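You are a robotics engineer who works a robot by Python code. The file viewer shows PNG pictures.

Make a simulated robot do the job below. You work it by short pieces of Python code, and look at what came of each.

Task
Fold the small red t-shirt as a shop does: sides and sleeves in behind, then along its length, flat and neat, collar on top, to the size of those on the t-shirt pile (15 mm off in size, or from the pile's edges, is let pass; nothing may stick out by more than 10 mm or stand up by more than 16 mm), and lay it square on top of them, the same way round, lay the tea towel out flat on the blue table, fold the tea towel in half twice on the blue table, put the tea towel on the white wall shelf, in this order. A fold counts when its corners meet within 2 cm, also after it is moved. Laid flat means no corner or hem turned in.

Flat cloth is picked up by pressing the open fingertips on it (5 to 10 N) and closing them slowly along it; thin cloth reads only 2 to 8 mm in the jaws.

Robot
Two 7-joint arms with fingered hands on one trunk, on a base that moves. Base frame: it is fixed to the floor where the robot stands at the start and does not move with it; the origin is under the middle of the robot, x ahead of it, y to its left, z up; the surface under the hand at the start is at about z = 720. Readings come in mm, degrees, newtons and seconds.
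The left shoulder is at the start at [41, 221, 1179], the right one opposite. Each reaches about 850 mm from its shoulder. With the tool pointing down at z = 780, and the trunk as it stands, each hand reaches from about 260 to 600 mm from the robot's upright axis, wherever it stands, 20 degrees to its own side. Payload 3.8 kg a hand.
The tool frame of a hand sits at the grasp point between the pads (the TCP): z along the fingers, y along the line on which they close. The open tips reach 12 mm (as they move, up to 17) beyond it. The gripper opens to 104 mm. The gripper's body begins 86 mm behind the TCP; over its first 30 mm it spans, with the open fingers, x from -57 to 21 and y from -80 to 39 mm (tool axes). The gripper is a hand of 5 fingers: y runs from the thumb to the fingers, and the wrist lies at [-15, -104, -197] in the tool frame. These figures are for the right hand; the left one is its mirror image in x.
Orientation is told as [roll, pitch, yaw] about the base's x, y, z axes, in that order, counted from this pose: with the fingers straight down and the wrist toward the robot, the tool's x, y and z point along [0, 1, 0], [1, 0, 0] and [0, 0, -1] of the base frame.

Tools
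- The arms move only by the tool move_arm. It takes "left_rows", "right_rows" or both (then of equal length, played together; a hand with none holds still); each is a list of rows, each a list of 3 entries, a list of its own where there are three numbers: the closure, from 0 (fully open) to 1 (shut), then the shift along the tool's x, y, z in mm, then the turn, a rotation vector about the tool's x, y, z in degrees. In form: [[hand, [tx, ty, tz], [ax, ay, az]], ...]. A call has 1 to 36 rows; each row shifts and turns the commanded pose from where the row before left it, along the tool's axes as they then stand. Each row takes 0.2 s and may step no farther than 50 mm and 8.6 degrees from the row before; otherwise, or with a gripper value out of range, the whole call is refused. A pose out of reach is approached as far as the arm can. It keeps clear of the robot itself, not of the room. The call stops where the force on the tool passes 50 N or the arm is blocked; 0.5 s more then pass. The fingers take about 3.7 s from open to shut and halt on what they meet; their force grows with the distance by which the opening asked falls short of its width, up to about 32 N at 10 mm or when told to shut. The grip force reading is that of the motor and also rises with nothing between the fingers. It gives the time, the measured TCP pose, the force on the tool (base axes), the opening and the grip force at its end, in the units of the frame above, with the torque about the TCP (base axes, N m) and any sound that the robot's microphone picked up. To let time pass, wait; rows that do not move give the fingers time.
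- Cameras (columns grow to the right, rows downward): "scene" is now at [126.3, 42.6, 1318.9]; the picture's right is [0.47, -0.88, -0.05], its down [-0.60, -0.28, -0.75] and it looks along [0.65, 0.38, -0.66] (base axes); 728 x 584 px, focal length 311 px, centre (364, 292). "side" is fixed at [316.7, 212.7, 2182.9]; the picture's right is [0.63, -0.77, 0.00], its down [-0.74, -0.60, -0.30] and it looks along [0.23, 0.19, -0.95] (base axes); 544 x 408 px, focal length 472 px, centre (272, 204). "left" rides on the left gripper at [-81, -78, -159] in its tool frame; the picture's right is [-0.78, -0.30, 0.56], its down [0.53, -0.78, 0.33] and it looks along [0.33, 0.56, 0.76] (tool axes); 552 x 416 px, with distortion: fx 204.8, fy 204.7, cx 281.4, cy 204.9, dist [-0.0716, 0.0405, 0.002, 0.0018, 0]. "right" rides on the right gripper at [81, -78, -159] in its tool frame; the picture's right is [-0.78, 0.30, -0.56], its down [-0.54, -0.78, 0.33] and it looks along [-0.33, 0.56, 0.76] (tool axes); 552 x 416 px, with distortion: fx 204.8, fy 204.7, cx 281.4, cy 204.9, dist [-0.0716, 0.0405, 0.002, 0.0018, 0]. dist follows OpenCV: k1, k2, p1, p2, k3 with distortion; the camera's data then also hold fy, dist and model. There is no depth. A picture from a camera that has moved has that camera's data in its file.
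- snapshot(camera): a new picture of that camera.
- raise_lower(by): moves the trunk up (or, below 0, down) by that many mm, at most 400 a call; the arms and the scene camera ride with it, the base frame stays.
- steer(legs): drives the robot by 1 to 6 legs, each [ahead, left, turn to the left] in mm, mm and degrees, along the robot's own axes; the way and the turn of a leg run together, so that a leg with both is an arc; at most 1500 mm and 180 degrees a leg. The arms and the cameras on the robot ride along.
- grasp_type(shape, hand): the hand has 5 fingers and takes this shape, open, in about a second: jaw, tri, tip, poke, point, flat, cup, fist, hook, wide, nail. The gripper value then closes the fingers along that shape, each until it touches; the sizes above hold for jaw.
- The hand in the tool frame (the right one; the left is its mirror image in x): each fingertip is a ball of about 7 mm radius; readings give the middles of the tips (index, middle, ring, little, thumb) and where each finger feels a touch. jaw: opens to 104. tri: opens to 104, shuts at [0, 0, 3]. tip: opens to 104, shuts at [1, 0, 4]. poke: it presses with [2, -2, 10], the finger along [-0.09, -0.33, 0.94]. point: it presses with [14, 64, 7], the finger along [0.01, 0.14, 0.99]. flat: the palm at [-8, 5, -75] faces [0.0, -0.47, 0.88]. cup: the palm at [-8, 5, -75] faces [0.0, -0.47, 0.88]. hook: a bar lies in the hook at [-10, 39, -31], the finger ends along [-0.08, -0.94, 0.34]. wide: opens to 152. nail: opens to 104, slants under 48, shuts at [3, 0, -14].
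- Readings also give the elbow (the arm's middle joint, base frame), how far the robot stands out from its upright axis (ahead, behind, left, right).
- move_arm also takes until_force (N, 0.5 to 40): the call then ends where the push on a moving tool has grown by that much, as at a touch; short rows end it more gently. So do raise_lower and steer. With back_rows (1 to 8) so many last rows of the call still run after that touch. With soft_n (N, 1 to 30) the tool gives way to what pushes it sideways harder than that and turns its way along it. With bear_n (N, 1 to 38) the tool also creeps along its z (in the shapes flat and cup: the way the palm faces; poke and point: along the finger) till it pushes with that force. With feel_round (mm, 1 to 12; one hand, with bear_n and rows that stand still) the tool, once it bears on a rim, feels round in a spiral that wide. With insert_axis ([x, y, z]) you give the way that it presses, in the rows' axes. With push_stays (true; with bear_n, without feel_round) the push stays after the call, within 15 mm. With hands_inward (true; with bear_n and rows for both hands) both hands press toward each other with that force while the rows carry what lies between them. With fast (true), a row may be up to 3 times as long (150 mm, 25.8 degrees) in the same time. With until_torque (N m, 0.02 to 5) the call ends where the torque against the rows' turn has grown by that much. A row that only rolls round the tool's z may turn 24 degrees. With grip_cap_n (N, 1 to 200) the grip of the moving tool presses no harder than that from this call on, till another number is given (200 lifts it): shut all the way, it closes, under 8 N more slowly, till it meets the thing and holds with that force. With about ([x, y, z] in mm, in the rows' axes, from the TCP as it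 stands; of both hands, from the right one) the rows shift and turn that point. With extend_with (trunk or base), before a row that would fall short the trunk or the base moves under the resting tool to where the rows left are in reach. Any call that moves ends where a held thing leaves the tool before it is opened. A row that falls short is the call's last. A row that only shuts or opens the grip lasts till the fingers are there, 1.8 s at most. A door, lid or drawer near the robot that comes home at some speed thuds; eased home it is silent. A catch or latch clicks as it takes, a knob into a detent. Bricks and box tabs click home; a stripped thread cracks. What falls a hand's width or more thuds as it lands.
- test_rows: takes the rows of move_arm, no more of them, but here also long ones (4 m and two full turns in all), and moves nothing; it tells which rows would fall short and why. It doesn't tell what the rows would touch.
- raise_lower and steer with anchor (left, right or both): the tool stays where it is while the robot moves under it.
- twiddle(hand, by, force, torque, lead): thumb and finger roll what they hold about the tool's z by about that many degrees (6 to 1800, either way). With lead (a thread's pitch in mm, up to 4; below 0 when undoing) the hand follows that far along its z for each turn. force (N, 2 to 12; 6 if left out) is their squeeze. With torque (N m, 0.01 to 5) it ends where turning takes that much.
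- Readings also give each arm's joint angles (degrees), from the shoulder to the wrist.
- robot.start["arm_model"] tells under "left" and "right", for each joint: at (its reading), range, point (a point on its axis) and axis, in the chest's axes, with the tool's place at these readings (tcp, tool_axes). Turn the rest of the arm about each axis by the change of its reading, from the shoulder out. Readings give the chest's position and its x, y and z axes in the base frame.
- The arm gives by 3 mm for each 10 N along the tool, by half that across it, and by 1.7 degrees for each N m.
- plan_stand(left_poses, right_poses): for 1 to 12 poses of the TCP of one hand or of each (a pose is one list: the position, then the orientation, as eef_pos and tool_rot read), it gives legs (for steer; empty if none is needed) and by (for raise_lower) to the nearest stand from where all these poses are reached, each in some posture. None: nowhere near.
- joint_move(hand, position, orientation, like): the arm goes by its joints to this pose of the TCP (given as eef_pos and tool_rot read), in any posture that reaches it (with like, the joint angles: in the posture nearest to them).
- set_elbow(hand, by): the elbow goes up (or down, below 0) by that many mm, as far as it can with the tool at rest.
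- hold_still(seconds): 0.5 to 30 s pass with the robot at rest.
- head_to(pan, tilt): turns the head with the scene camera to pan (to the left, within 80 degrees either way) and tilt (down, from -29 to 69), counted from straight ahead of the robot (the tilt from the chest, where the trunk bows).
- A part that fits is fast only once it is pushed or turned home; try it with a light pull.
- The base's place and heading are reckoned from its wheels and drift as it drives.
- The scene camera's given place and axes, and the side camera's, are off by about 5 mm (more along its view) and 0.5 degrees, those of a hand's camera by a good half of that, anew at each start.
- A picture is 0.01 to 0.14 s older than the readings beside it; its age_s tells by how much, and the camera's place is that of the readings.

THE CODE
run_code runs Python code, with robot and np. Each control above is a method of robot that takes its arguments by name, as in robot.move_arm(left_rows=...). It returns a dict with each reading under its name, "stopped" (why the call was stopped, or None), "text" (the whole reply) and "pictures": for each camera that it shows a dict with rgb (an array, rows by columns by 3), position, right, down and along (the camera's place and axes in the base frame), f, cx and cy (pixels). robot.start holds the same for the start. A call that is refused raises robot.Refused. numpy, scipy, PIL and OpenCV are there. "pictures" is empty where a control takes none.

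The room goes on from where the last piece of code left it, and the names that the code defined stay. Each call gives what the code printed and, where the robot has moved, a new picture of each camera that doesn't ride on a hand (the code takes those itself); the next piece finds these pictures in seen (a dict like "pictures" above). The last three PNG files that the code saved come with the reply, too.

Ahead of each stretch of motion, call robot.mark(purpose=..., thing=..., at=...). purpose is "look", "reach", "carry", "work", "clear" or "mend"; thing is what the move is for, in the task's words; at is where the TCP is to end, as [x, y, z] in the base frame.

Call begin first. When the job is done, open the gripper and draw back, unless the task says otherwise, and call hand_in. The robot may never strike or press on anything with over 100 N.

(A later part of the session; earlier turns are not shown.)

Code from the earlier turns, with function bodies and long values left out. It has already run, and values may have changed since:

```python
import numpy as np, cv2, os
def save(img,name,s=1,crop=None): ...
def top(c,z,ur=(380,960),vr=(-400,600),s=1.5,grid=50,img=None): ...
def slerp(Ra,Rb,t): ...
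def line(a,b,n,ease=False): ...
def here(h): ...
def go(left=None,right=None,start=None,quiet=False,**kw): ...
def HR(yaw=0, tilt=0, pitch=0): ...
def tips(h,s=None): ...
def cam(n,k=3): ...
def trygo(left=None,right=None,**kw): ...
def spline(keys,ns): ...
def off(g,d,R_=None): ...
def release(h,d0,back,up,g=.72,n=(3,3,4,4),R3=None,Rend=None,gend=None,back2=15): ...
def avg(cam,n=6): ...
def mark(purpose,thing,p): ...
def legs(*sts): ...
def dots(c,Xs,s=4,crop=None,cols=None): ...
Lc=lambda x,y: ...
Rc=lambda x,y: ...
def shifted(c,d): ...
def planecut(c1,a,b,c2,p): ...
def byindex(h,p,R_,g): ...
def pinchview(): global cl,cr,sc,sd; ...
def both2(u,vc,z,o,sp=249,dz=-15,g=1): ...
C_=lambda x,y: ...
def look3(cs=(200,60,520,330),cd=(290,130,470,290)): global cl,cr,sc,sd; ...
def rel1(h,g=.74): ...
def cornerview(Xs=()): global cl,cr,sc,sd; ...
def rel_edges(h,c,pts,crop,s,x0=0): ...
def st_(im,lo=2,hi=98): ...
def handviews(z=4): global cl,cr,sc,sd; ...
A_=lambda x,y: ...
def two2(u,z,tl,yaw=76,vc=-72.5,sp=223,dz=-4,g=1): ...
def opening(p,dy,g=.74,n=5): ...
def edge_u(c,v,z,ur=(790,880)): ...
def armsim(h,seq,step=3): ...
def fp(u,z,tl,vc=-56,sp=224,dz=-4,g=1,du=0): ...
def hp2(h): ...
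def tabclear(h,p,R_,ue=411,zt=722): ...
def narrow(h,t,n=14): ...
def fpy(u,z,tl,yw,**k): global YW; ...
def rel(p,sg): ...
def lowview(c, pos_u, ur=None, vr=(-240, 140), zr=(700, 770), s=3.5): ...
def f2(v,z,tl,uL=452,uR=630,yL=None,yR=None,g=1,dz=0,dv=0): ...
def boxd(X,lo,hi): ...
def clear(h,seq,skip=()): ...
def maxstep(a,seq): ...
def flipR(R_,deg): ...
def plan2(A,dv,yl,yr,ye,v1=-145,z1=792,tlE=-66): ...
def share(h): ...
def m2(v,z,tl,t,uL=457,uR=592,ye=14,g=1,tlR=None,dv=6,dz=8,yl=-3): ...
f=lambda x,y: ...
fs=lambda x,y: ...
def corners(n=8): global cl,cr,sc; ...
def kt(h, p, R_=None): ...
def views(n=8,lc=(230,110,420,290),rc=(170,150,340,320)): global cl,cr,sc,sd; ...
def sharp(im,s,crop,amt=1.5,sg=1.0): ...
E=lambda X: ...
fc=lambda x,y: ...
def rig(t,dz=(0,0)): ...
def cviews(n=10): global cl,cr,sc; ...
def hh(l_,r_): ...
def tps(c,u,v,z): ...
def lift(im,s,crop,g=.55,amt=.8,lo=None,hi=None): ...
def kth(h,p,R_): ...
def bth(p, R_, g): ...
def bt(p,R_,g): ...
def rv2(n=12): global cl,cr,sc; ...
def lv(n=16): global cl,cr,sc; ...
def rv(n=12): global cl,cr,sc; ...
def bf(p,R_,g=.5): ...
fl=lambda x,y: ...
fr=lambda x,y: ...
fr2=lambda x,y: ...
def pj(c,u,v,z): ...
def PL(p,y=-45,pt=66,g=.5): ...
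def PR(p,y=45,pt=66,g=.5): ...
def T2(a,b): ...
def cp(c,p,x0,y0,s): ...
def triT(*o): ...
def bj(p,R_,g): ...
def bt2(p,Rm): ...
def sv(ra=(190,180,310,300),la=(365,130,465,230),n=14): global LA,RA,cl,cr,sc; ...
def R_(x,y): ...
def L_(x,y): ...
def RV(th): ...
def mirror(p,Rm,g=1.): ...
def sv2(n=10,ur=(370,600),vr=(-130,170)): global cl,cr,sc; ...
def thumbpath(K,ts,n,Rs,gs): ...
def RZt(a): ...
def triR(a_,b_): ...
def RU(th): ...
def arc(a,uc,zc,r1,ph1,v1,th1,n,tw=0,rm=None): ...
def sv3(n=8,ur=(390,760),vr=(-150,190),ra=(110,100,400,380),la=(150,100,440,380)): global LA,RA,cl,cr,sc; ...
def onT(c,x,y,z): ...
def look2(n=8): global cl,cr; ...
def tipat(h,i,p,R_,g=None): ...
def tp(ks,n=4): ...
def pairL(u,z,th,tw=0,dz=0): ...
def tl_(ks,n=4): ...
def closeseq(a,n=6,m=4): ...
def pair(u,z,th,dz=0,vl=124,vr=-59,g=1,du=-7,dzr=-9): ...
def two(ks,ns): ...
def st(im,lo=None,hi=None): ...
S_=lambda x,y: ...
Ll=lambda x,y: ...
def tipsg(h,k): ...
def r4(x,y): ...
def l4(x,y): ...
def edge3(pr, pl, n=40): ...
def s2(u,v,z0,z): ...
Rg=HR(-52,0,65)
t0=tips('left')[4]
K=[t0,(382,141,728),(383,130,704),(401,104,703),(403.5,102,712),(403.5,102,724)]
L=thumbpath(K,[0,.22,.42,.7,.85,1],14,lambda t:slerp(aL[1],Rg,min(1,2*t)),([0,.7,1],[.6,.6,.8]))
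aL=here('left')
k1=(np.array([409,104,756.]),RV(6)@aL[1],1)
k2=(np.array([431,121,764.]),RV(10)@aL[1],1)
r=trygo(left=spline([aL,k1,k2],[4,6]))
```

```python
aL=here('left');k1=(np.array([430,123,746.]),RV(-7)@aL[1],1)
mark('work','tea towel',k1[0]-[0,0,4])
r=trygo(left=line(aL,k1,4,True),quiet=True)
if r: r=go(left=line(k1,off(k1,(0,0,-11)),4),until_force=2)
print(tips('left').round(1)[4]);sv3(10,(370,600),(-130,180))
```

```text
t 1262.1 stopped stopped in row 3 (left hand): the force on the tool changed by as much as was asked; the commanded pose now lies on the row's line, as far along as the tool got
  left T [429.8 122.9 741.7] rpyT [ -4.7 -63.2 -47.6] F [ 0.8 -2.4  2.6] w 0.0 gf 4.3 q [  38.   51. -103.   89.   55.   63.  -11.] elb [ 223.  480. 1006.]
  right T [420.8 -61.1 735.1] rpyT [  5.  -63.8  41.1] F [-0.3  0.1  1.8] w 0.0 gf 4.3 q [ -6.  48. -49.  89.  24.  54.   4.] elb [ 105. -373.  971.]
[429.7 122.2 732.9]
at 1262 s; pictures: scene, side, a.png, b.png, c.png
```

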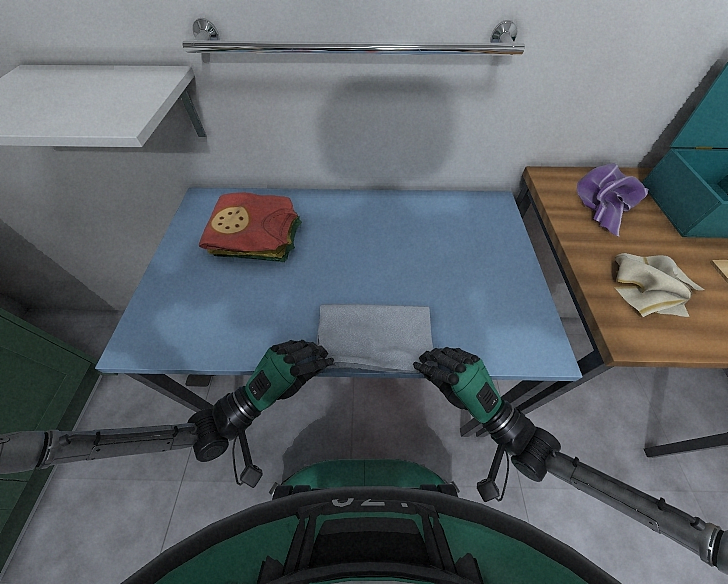

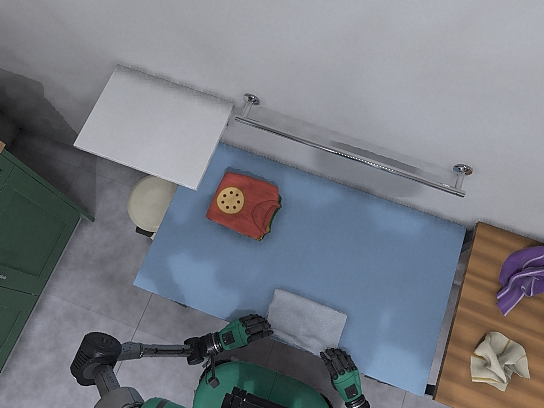

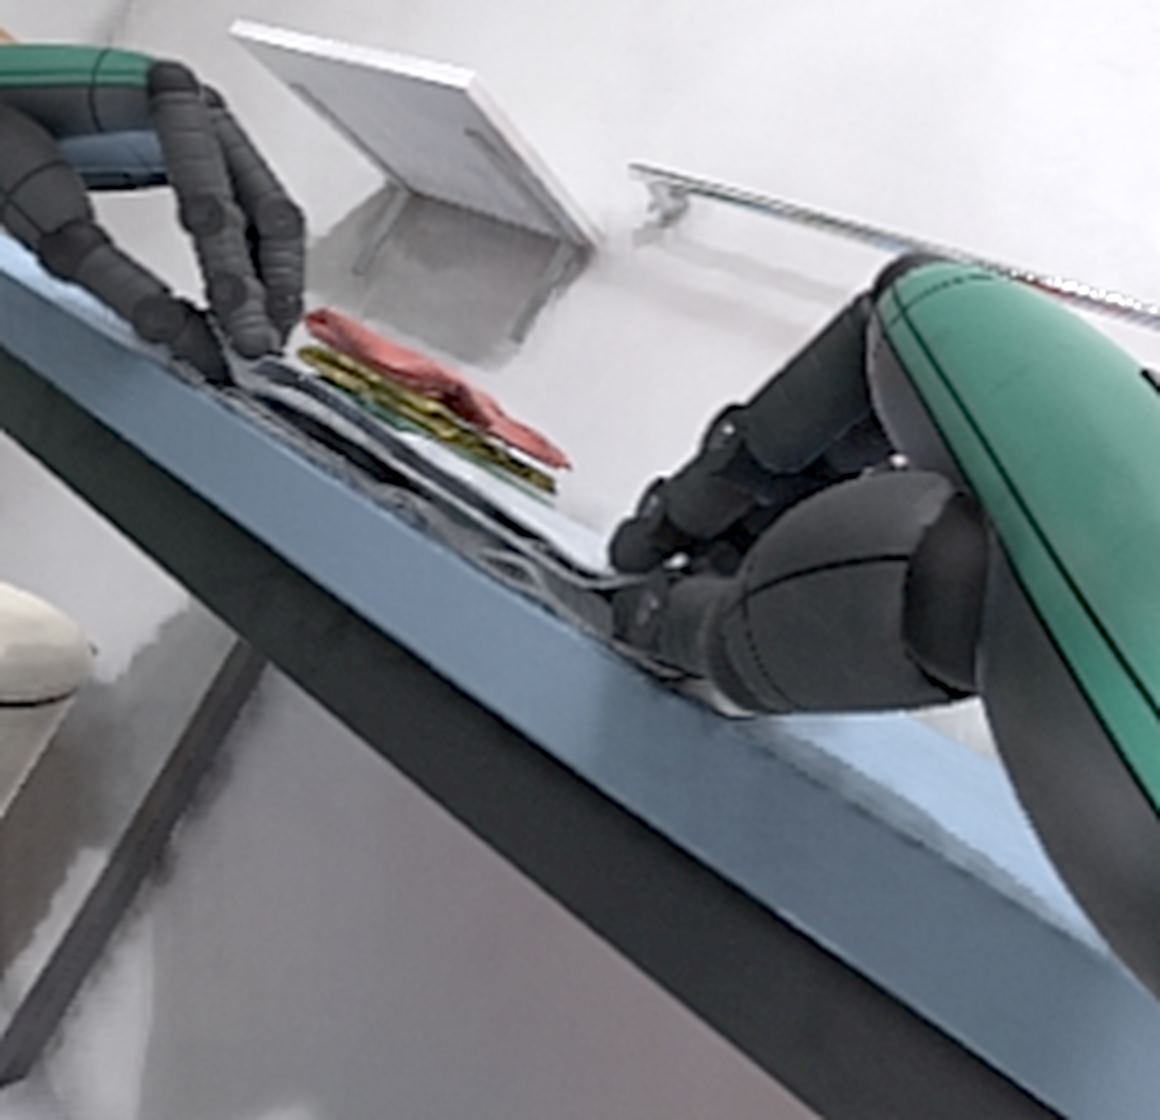

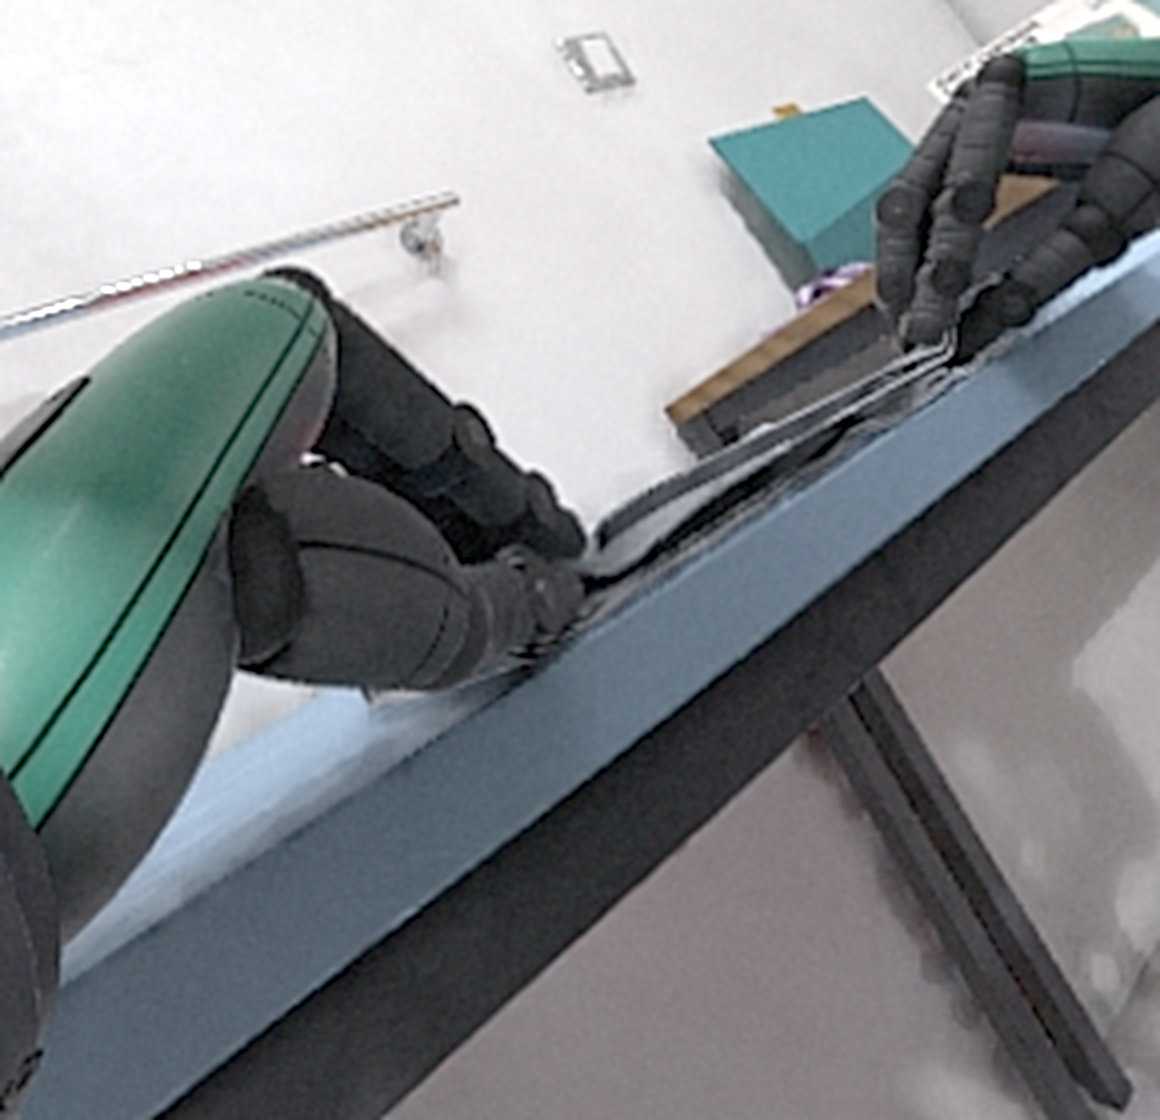

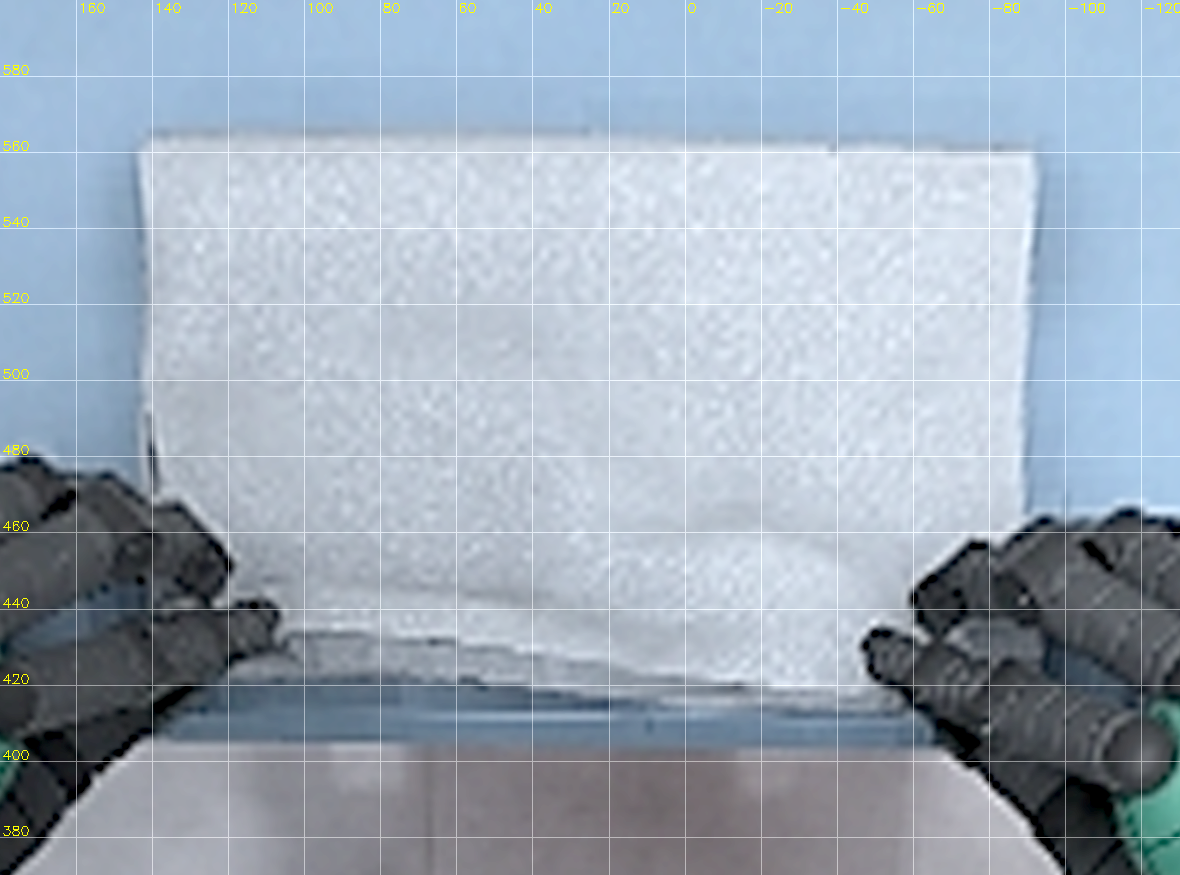

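```python
aR=here('right')
R=release('right',(0,0.5,6),30,22,g=.72,n=(2,3,5,4),back2=18)
print(R[-1][0].round());mark('clear','tea towel',R[-1][0])
r=trygo(right=R)
print(tips('right').round(1)[4]);sv3(12,(370,600),(-130,180))
```

```text
[392. -92. 774.]
t 1265.3 stopped None
  left T [429.8 122.9 741.7] rpyT [ -4.7 -63.2 -47.6] F [ 0.7 -2.2  2.7] w 0.0 gf 4.0 q [  38.   51. -103.   89.   55.   63.  -11.] elb [ 223.  480. 1006.]
  right T [392.  -91.6 774.8] rpyT [  4.8 -63.8  41.4] F [-0.3 -0.2  0.5] w 29.2 gf 0.0 q [-15.  58. -44. 100.  29.  55.   1.] elb [  89. -409. 1016.]
[385.6 -96.3 752.8]
at 1265 s; pictures: scene, side, a.png, b.png, c.png
```

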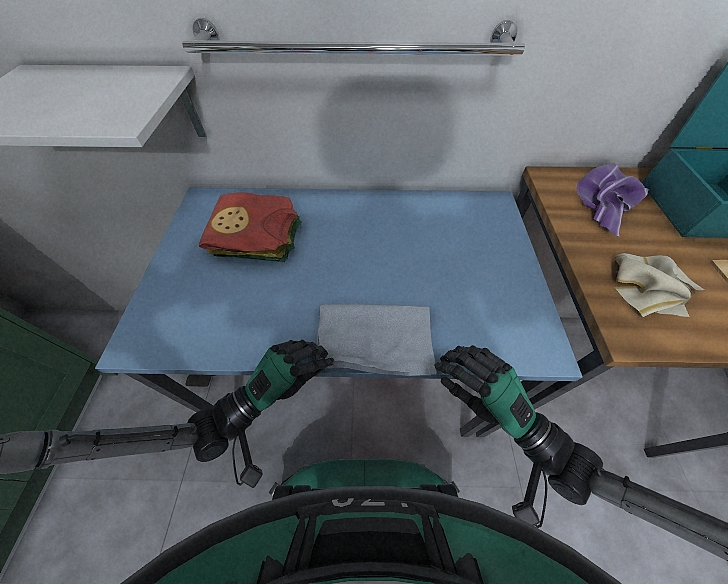

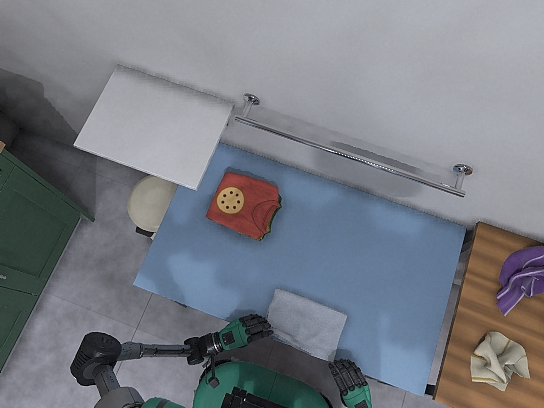

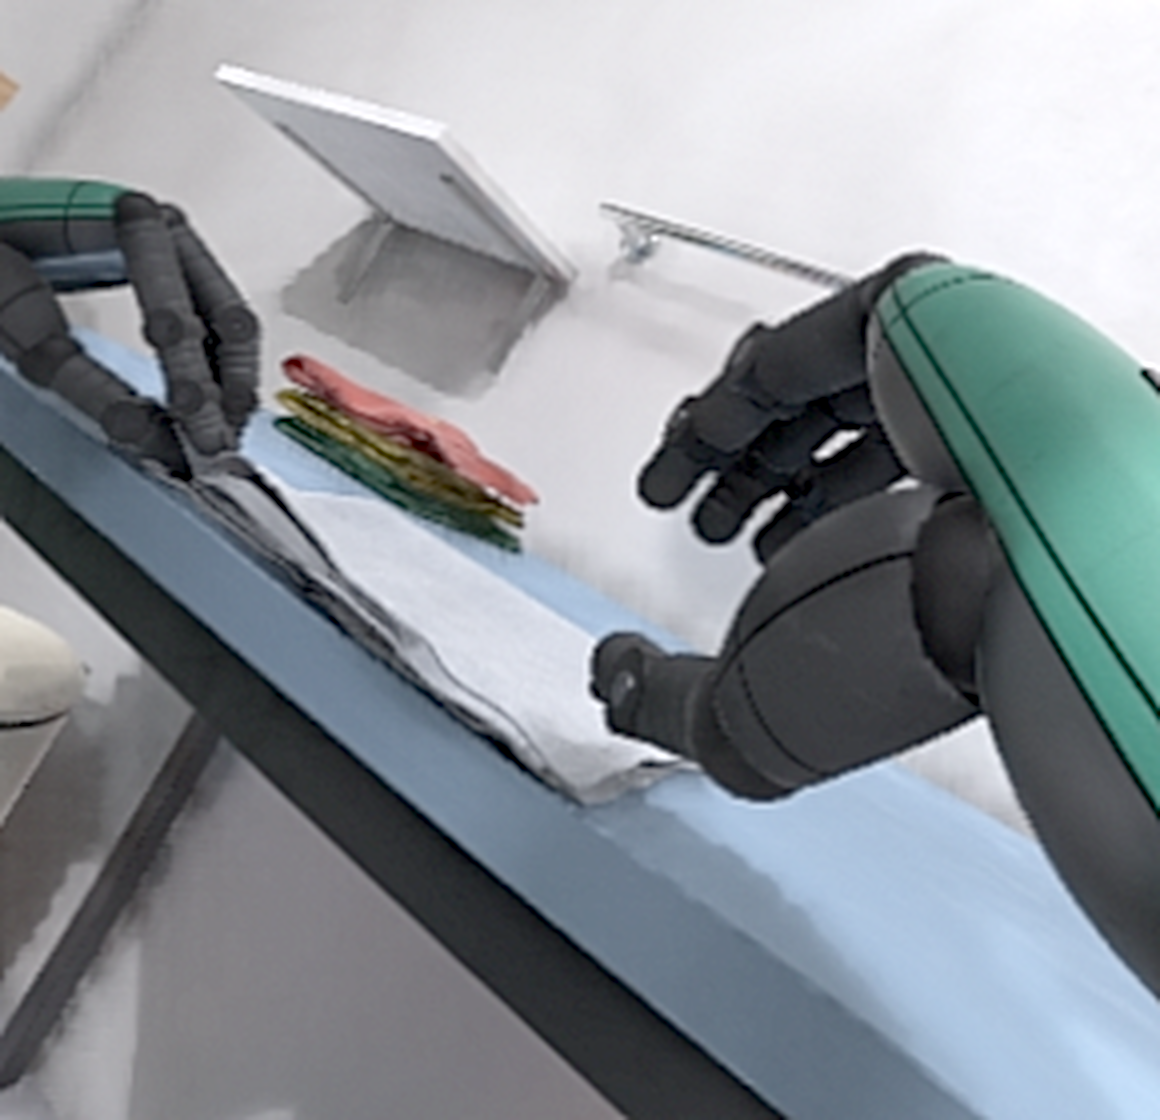

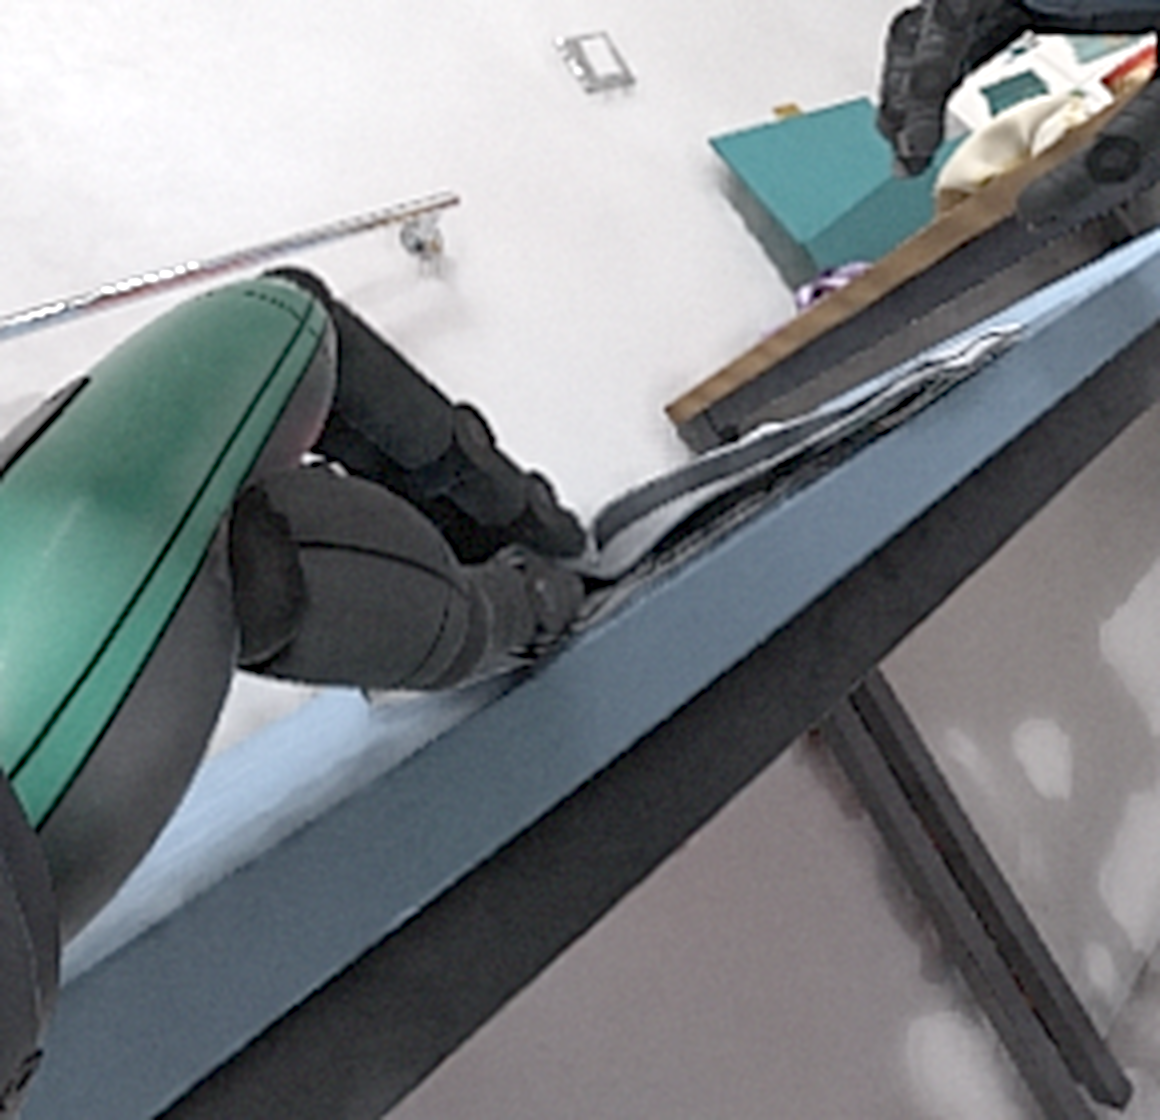

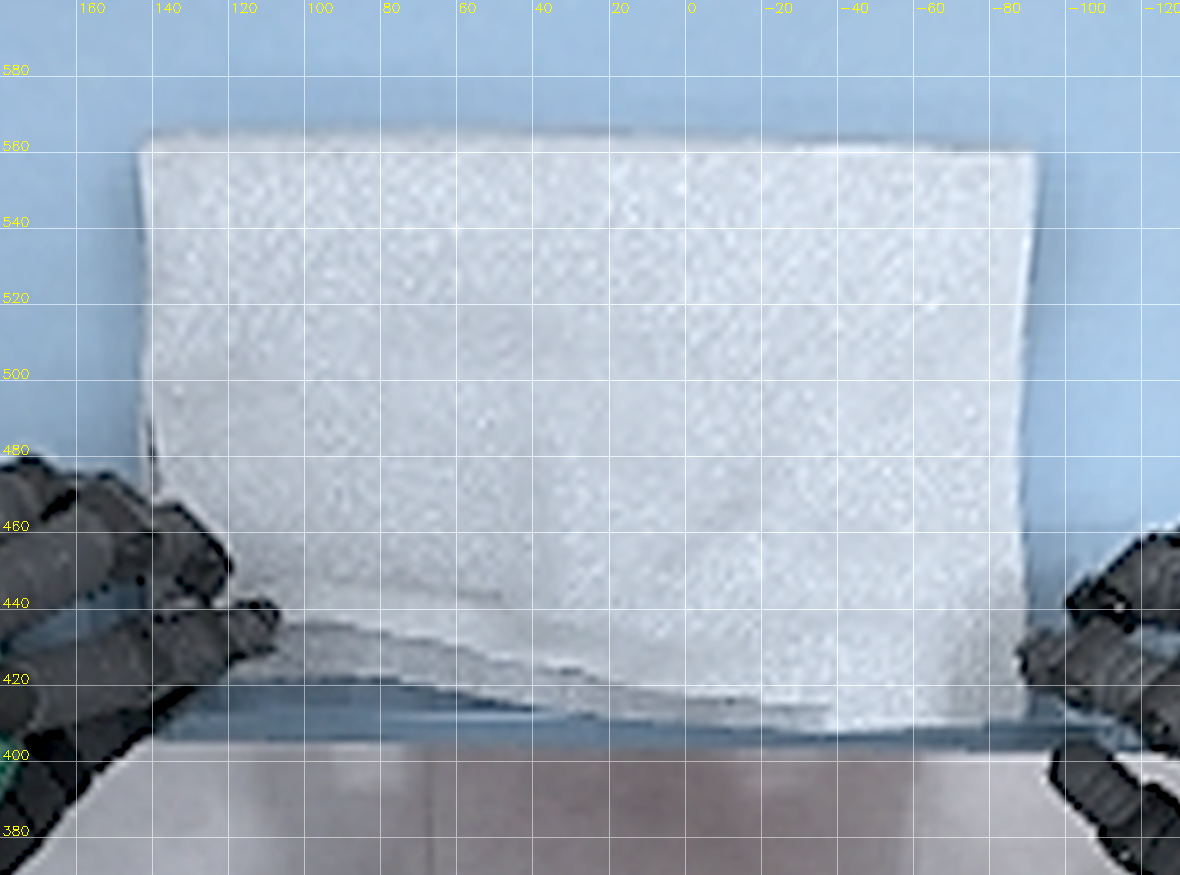

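```python
cr=avg('right',30);cl=avg('left',24);sc=cam('scene',30)
RA=(215,255,295,315);LA=(360,165,420,205)
save(lift(cr['rgb'],15,RA,1.0,1.0),'a.png');save(lift(cl['rgb'],18,LA,.9,.8),'b.png')
im=top(sc,724,(395,470),(-115,-20),11,10);save(lift(im,1,(0,0,im.shape[1],im.shape[0]),1.2,0),'c.png')
```

```text
at 1265 s; pictures: a.png, b.png, c.png
```

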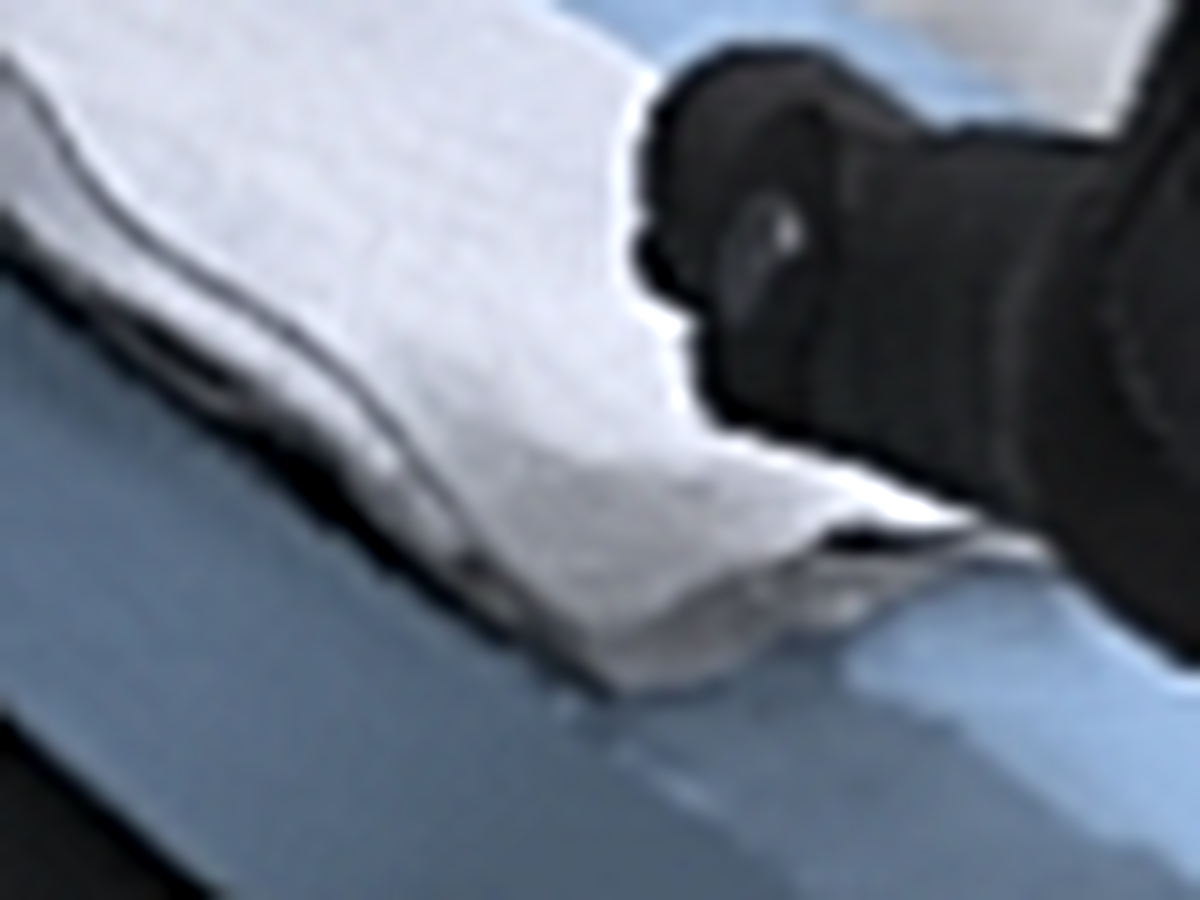

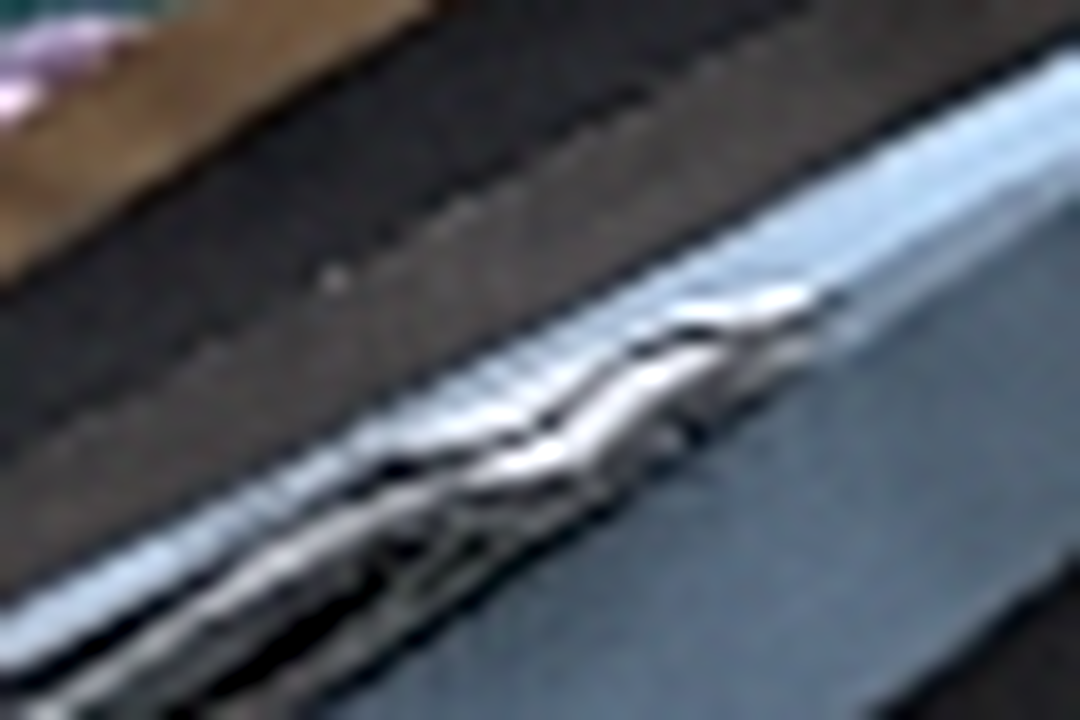

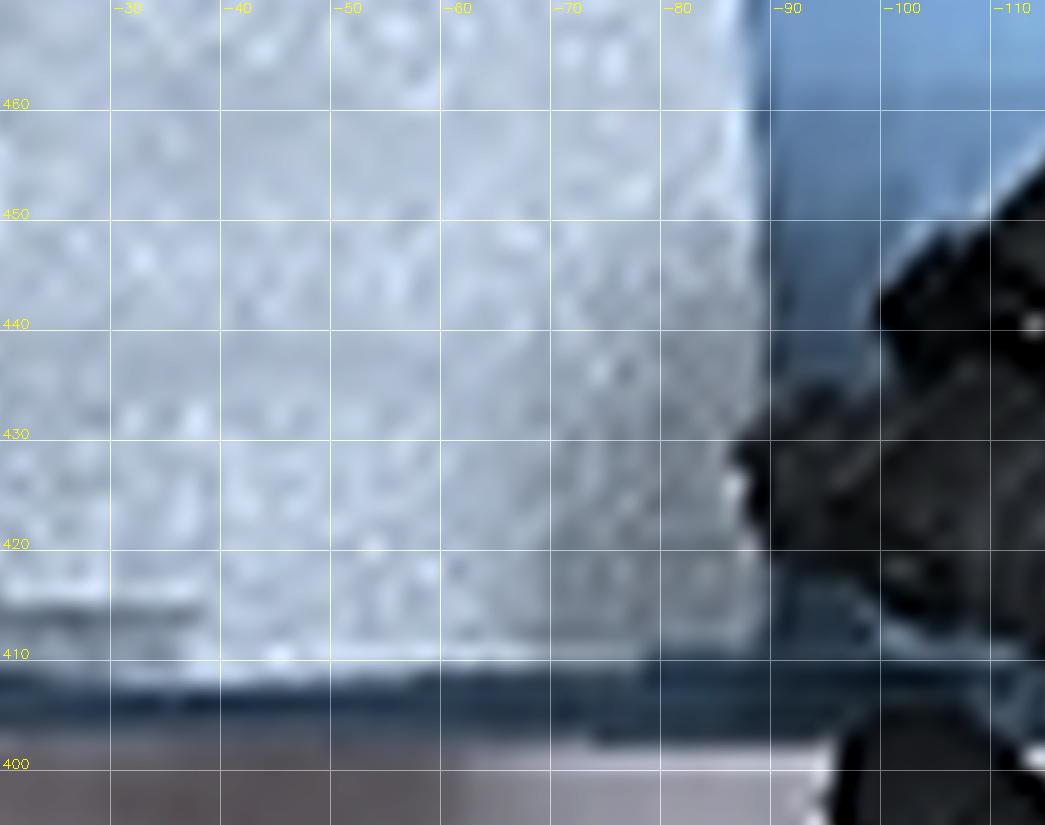

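```python
L=release('left',(0,0.5,11),32,12,g=.72,n=(3,3,5,4),back2=22)
print(L[-1][0].round());mark('clear','tea towel',L[-1][0])
r=trygo(left=L)
print(tips('left').round(1)[4]);sv3(12,(370,600),(-130,180))
```

```text
[401. 162. 776.]
t 1268.7 stopped None
  left T [401.3 162.1 776.3] rpyT [ -4.6 -63.2 -47.7] F [ 0.8 -2.1  0.7] w 30.0 gf 0.0 q [  37.   62. -103.  100.   52.   64.  -11.] elb [ 197.  516. 1043.]
  right T [392.2 -91.5 774.6] rpyT [  4.9 -63.8  41.3] F [-0.4 -0.5  0.4] w 29.2 gf 0.0 q [-15.  58. -44. 100.  29.  55.   1.] elb [  89. -409. 1015.]
[395.7 167.6 755.5]
at 1269 s; pictures: scene, side, a.png, b.png, c.png
```

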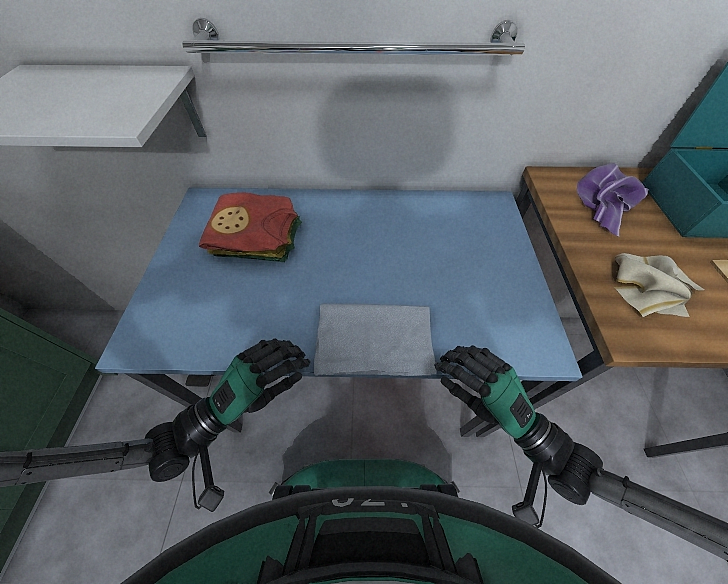

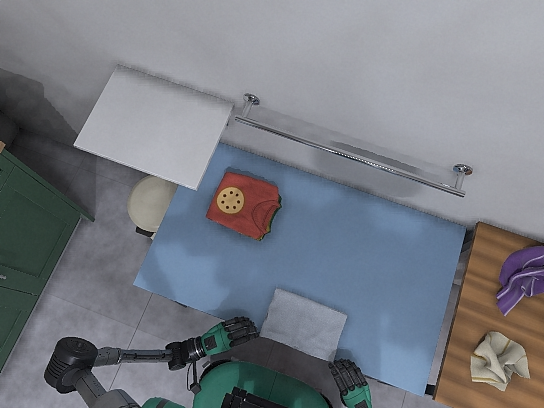

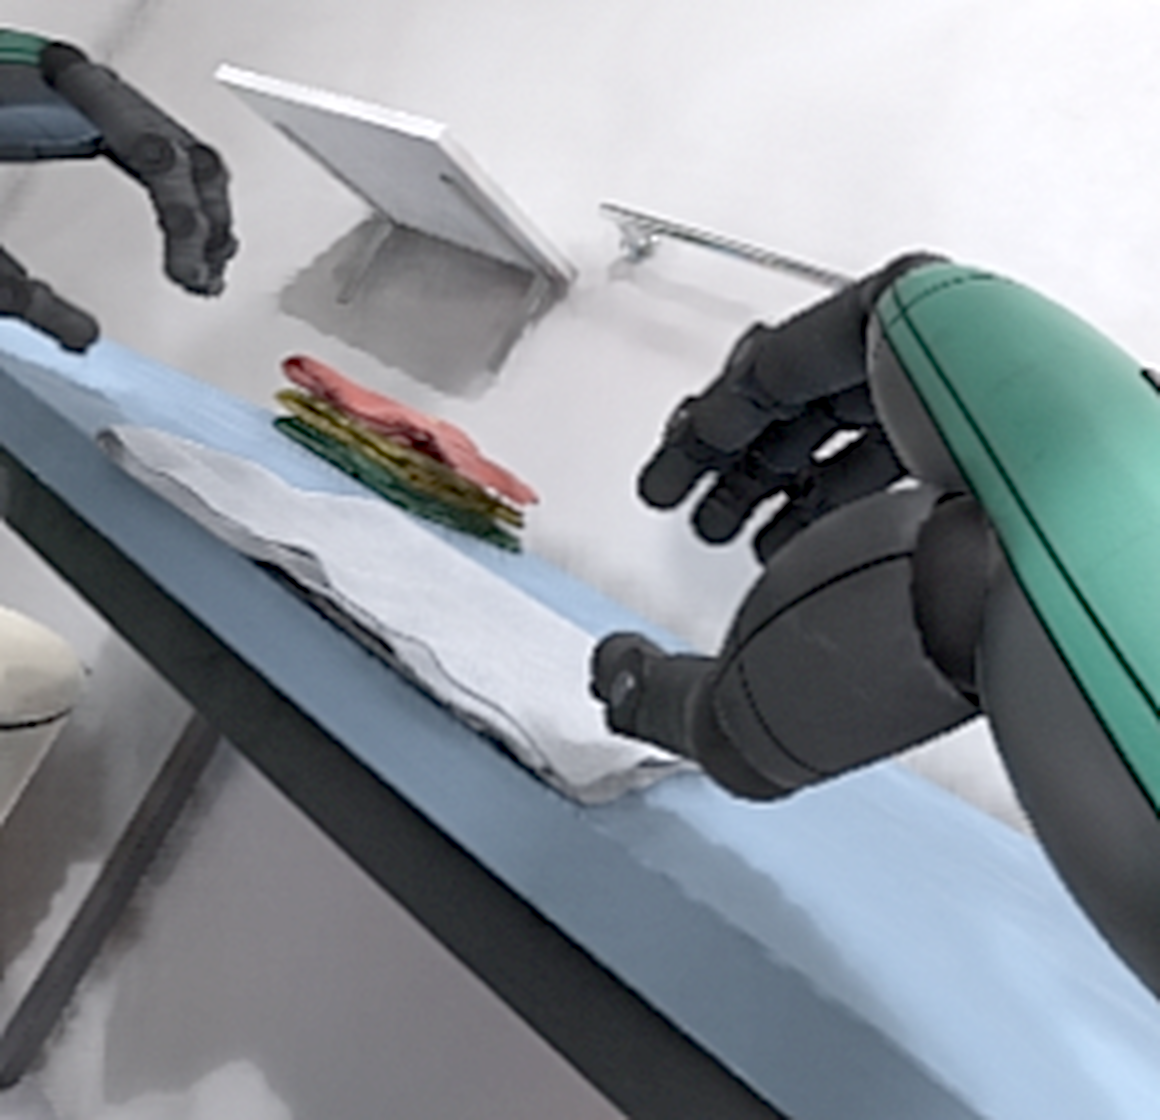

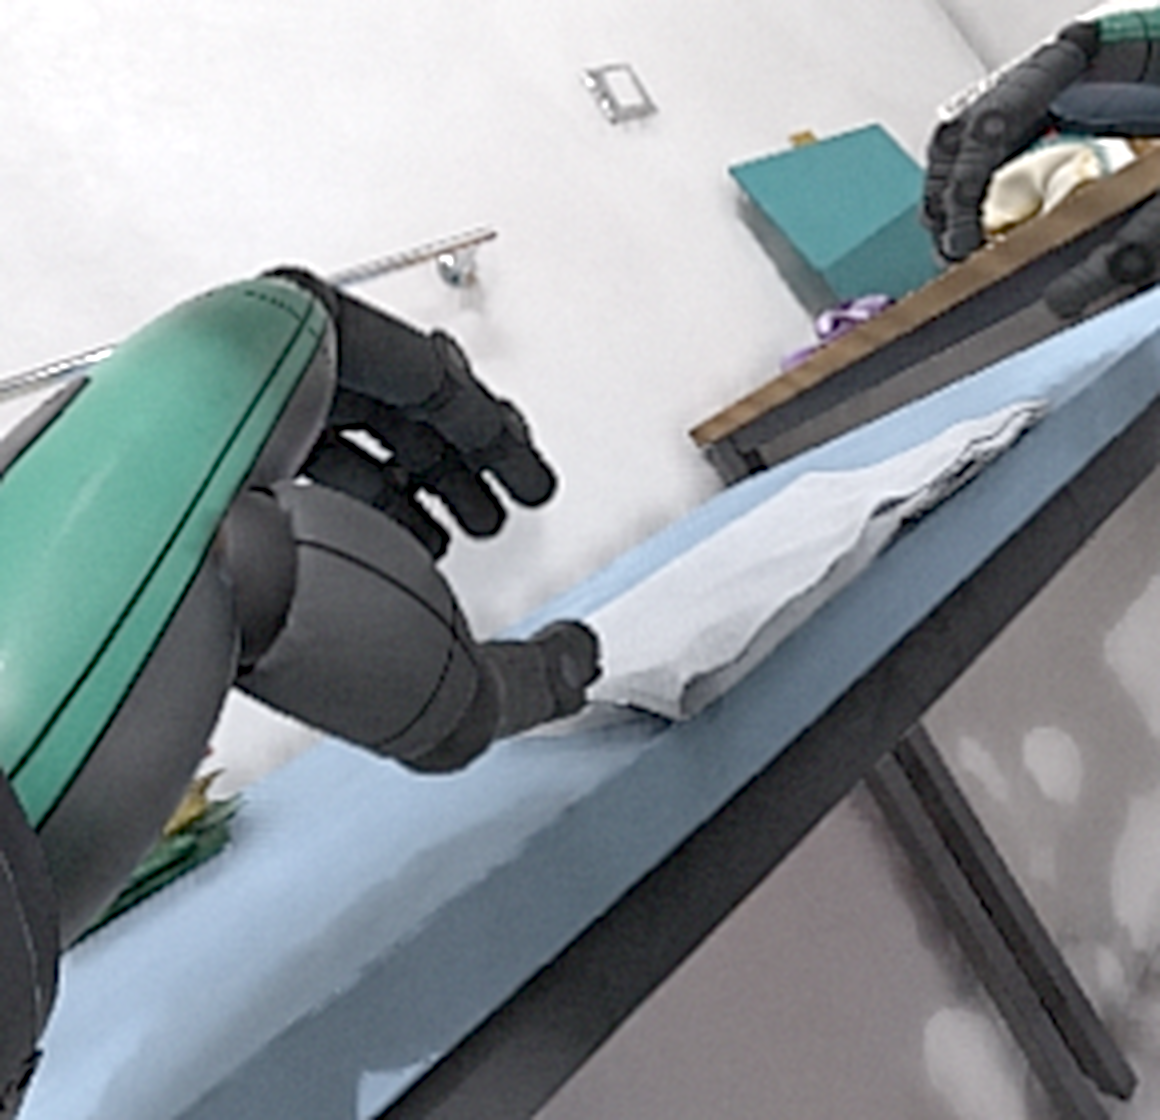

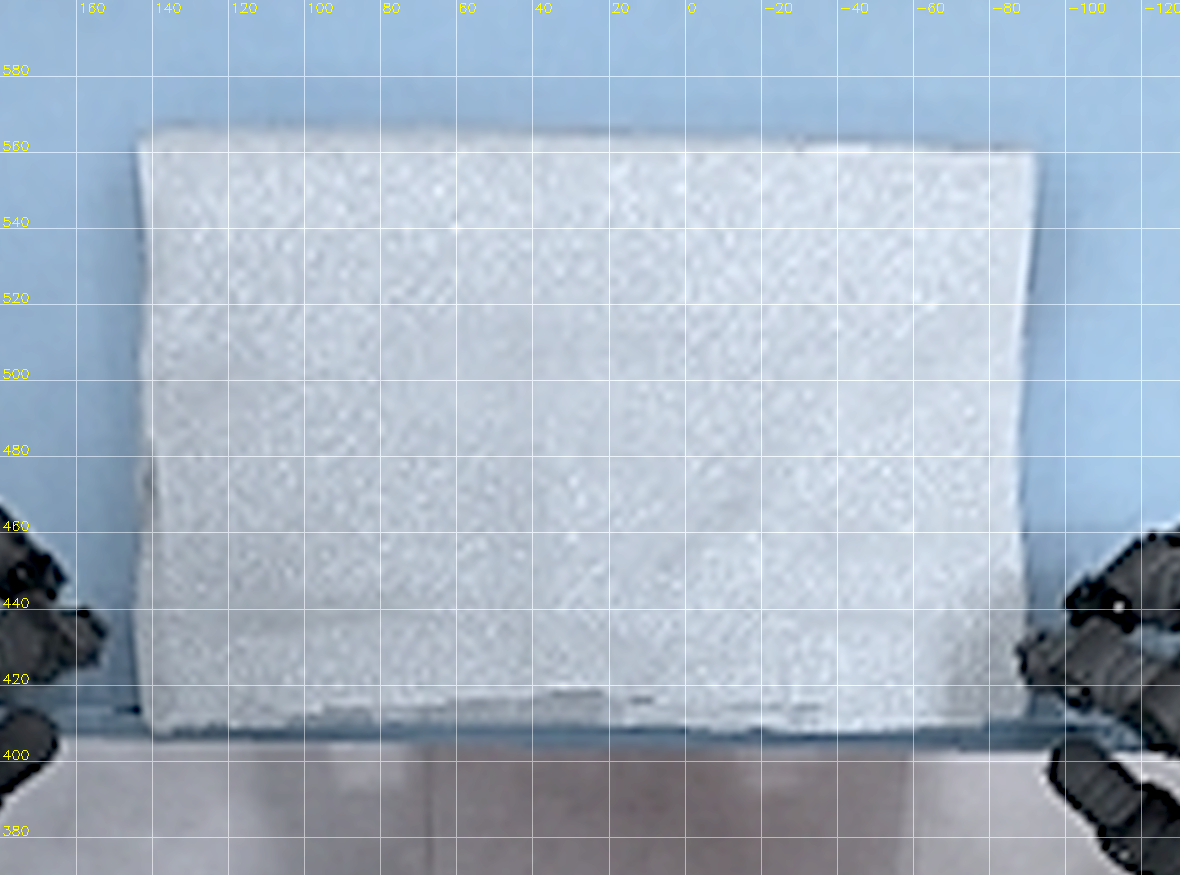

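```python
cr=avg('right',30);cl=avg('left',30);sc=cam('scene',30)
RA=(125,195,215,265);LA=(265,245,345,300)
save(lift(cr['rgb'],13,RA,1.0,1.0),'a.png');save(lift(cl['rgb'],14,LA,1.0,1.0),'b.png')
im=top(sc,724,(395,480),(70,170),11,10);save(lift(im,1,(0,0,im.shape[1],im.shape[0]),1.2,0),'c.png')
```

```text
at 1269 s; pictures: a.png, b.png, c.png
```

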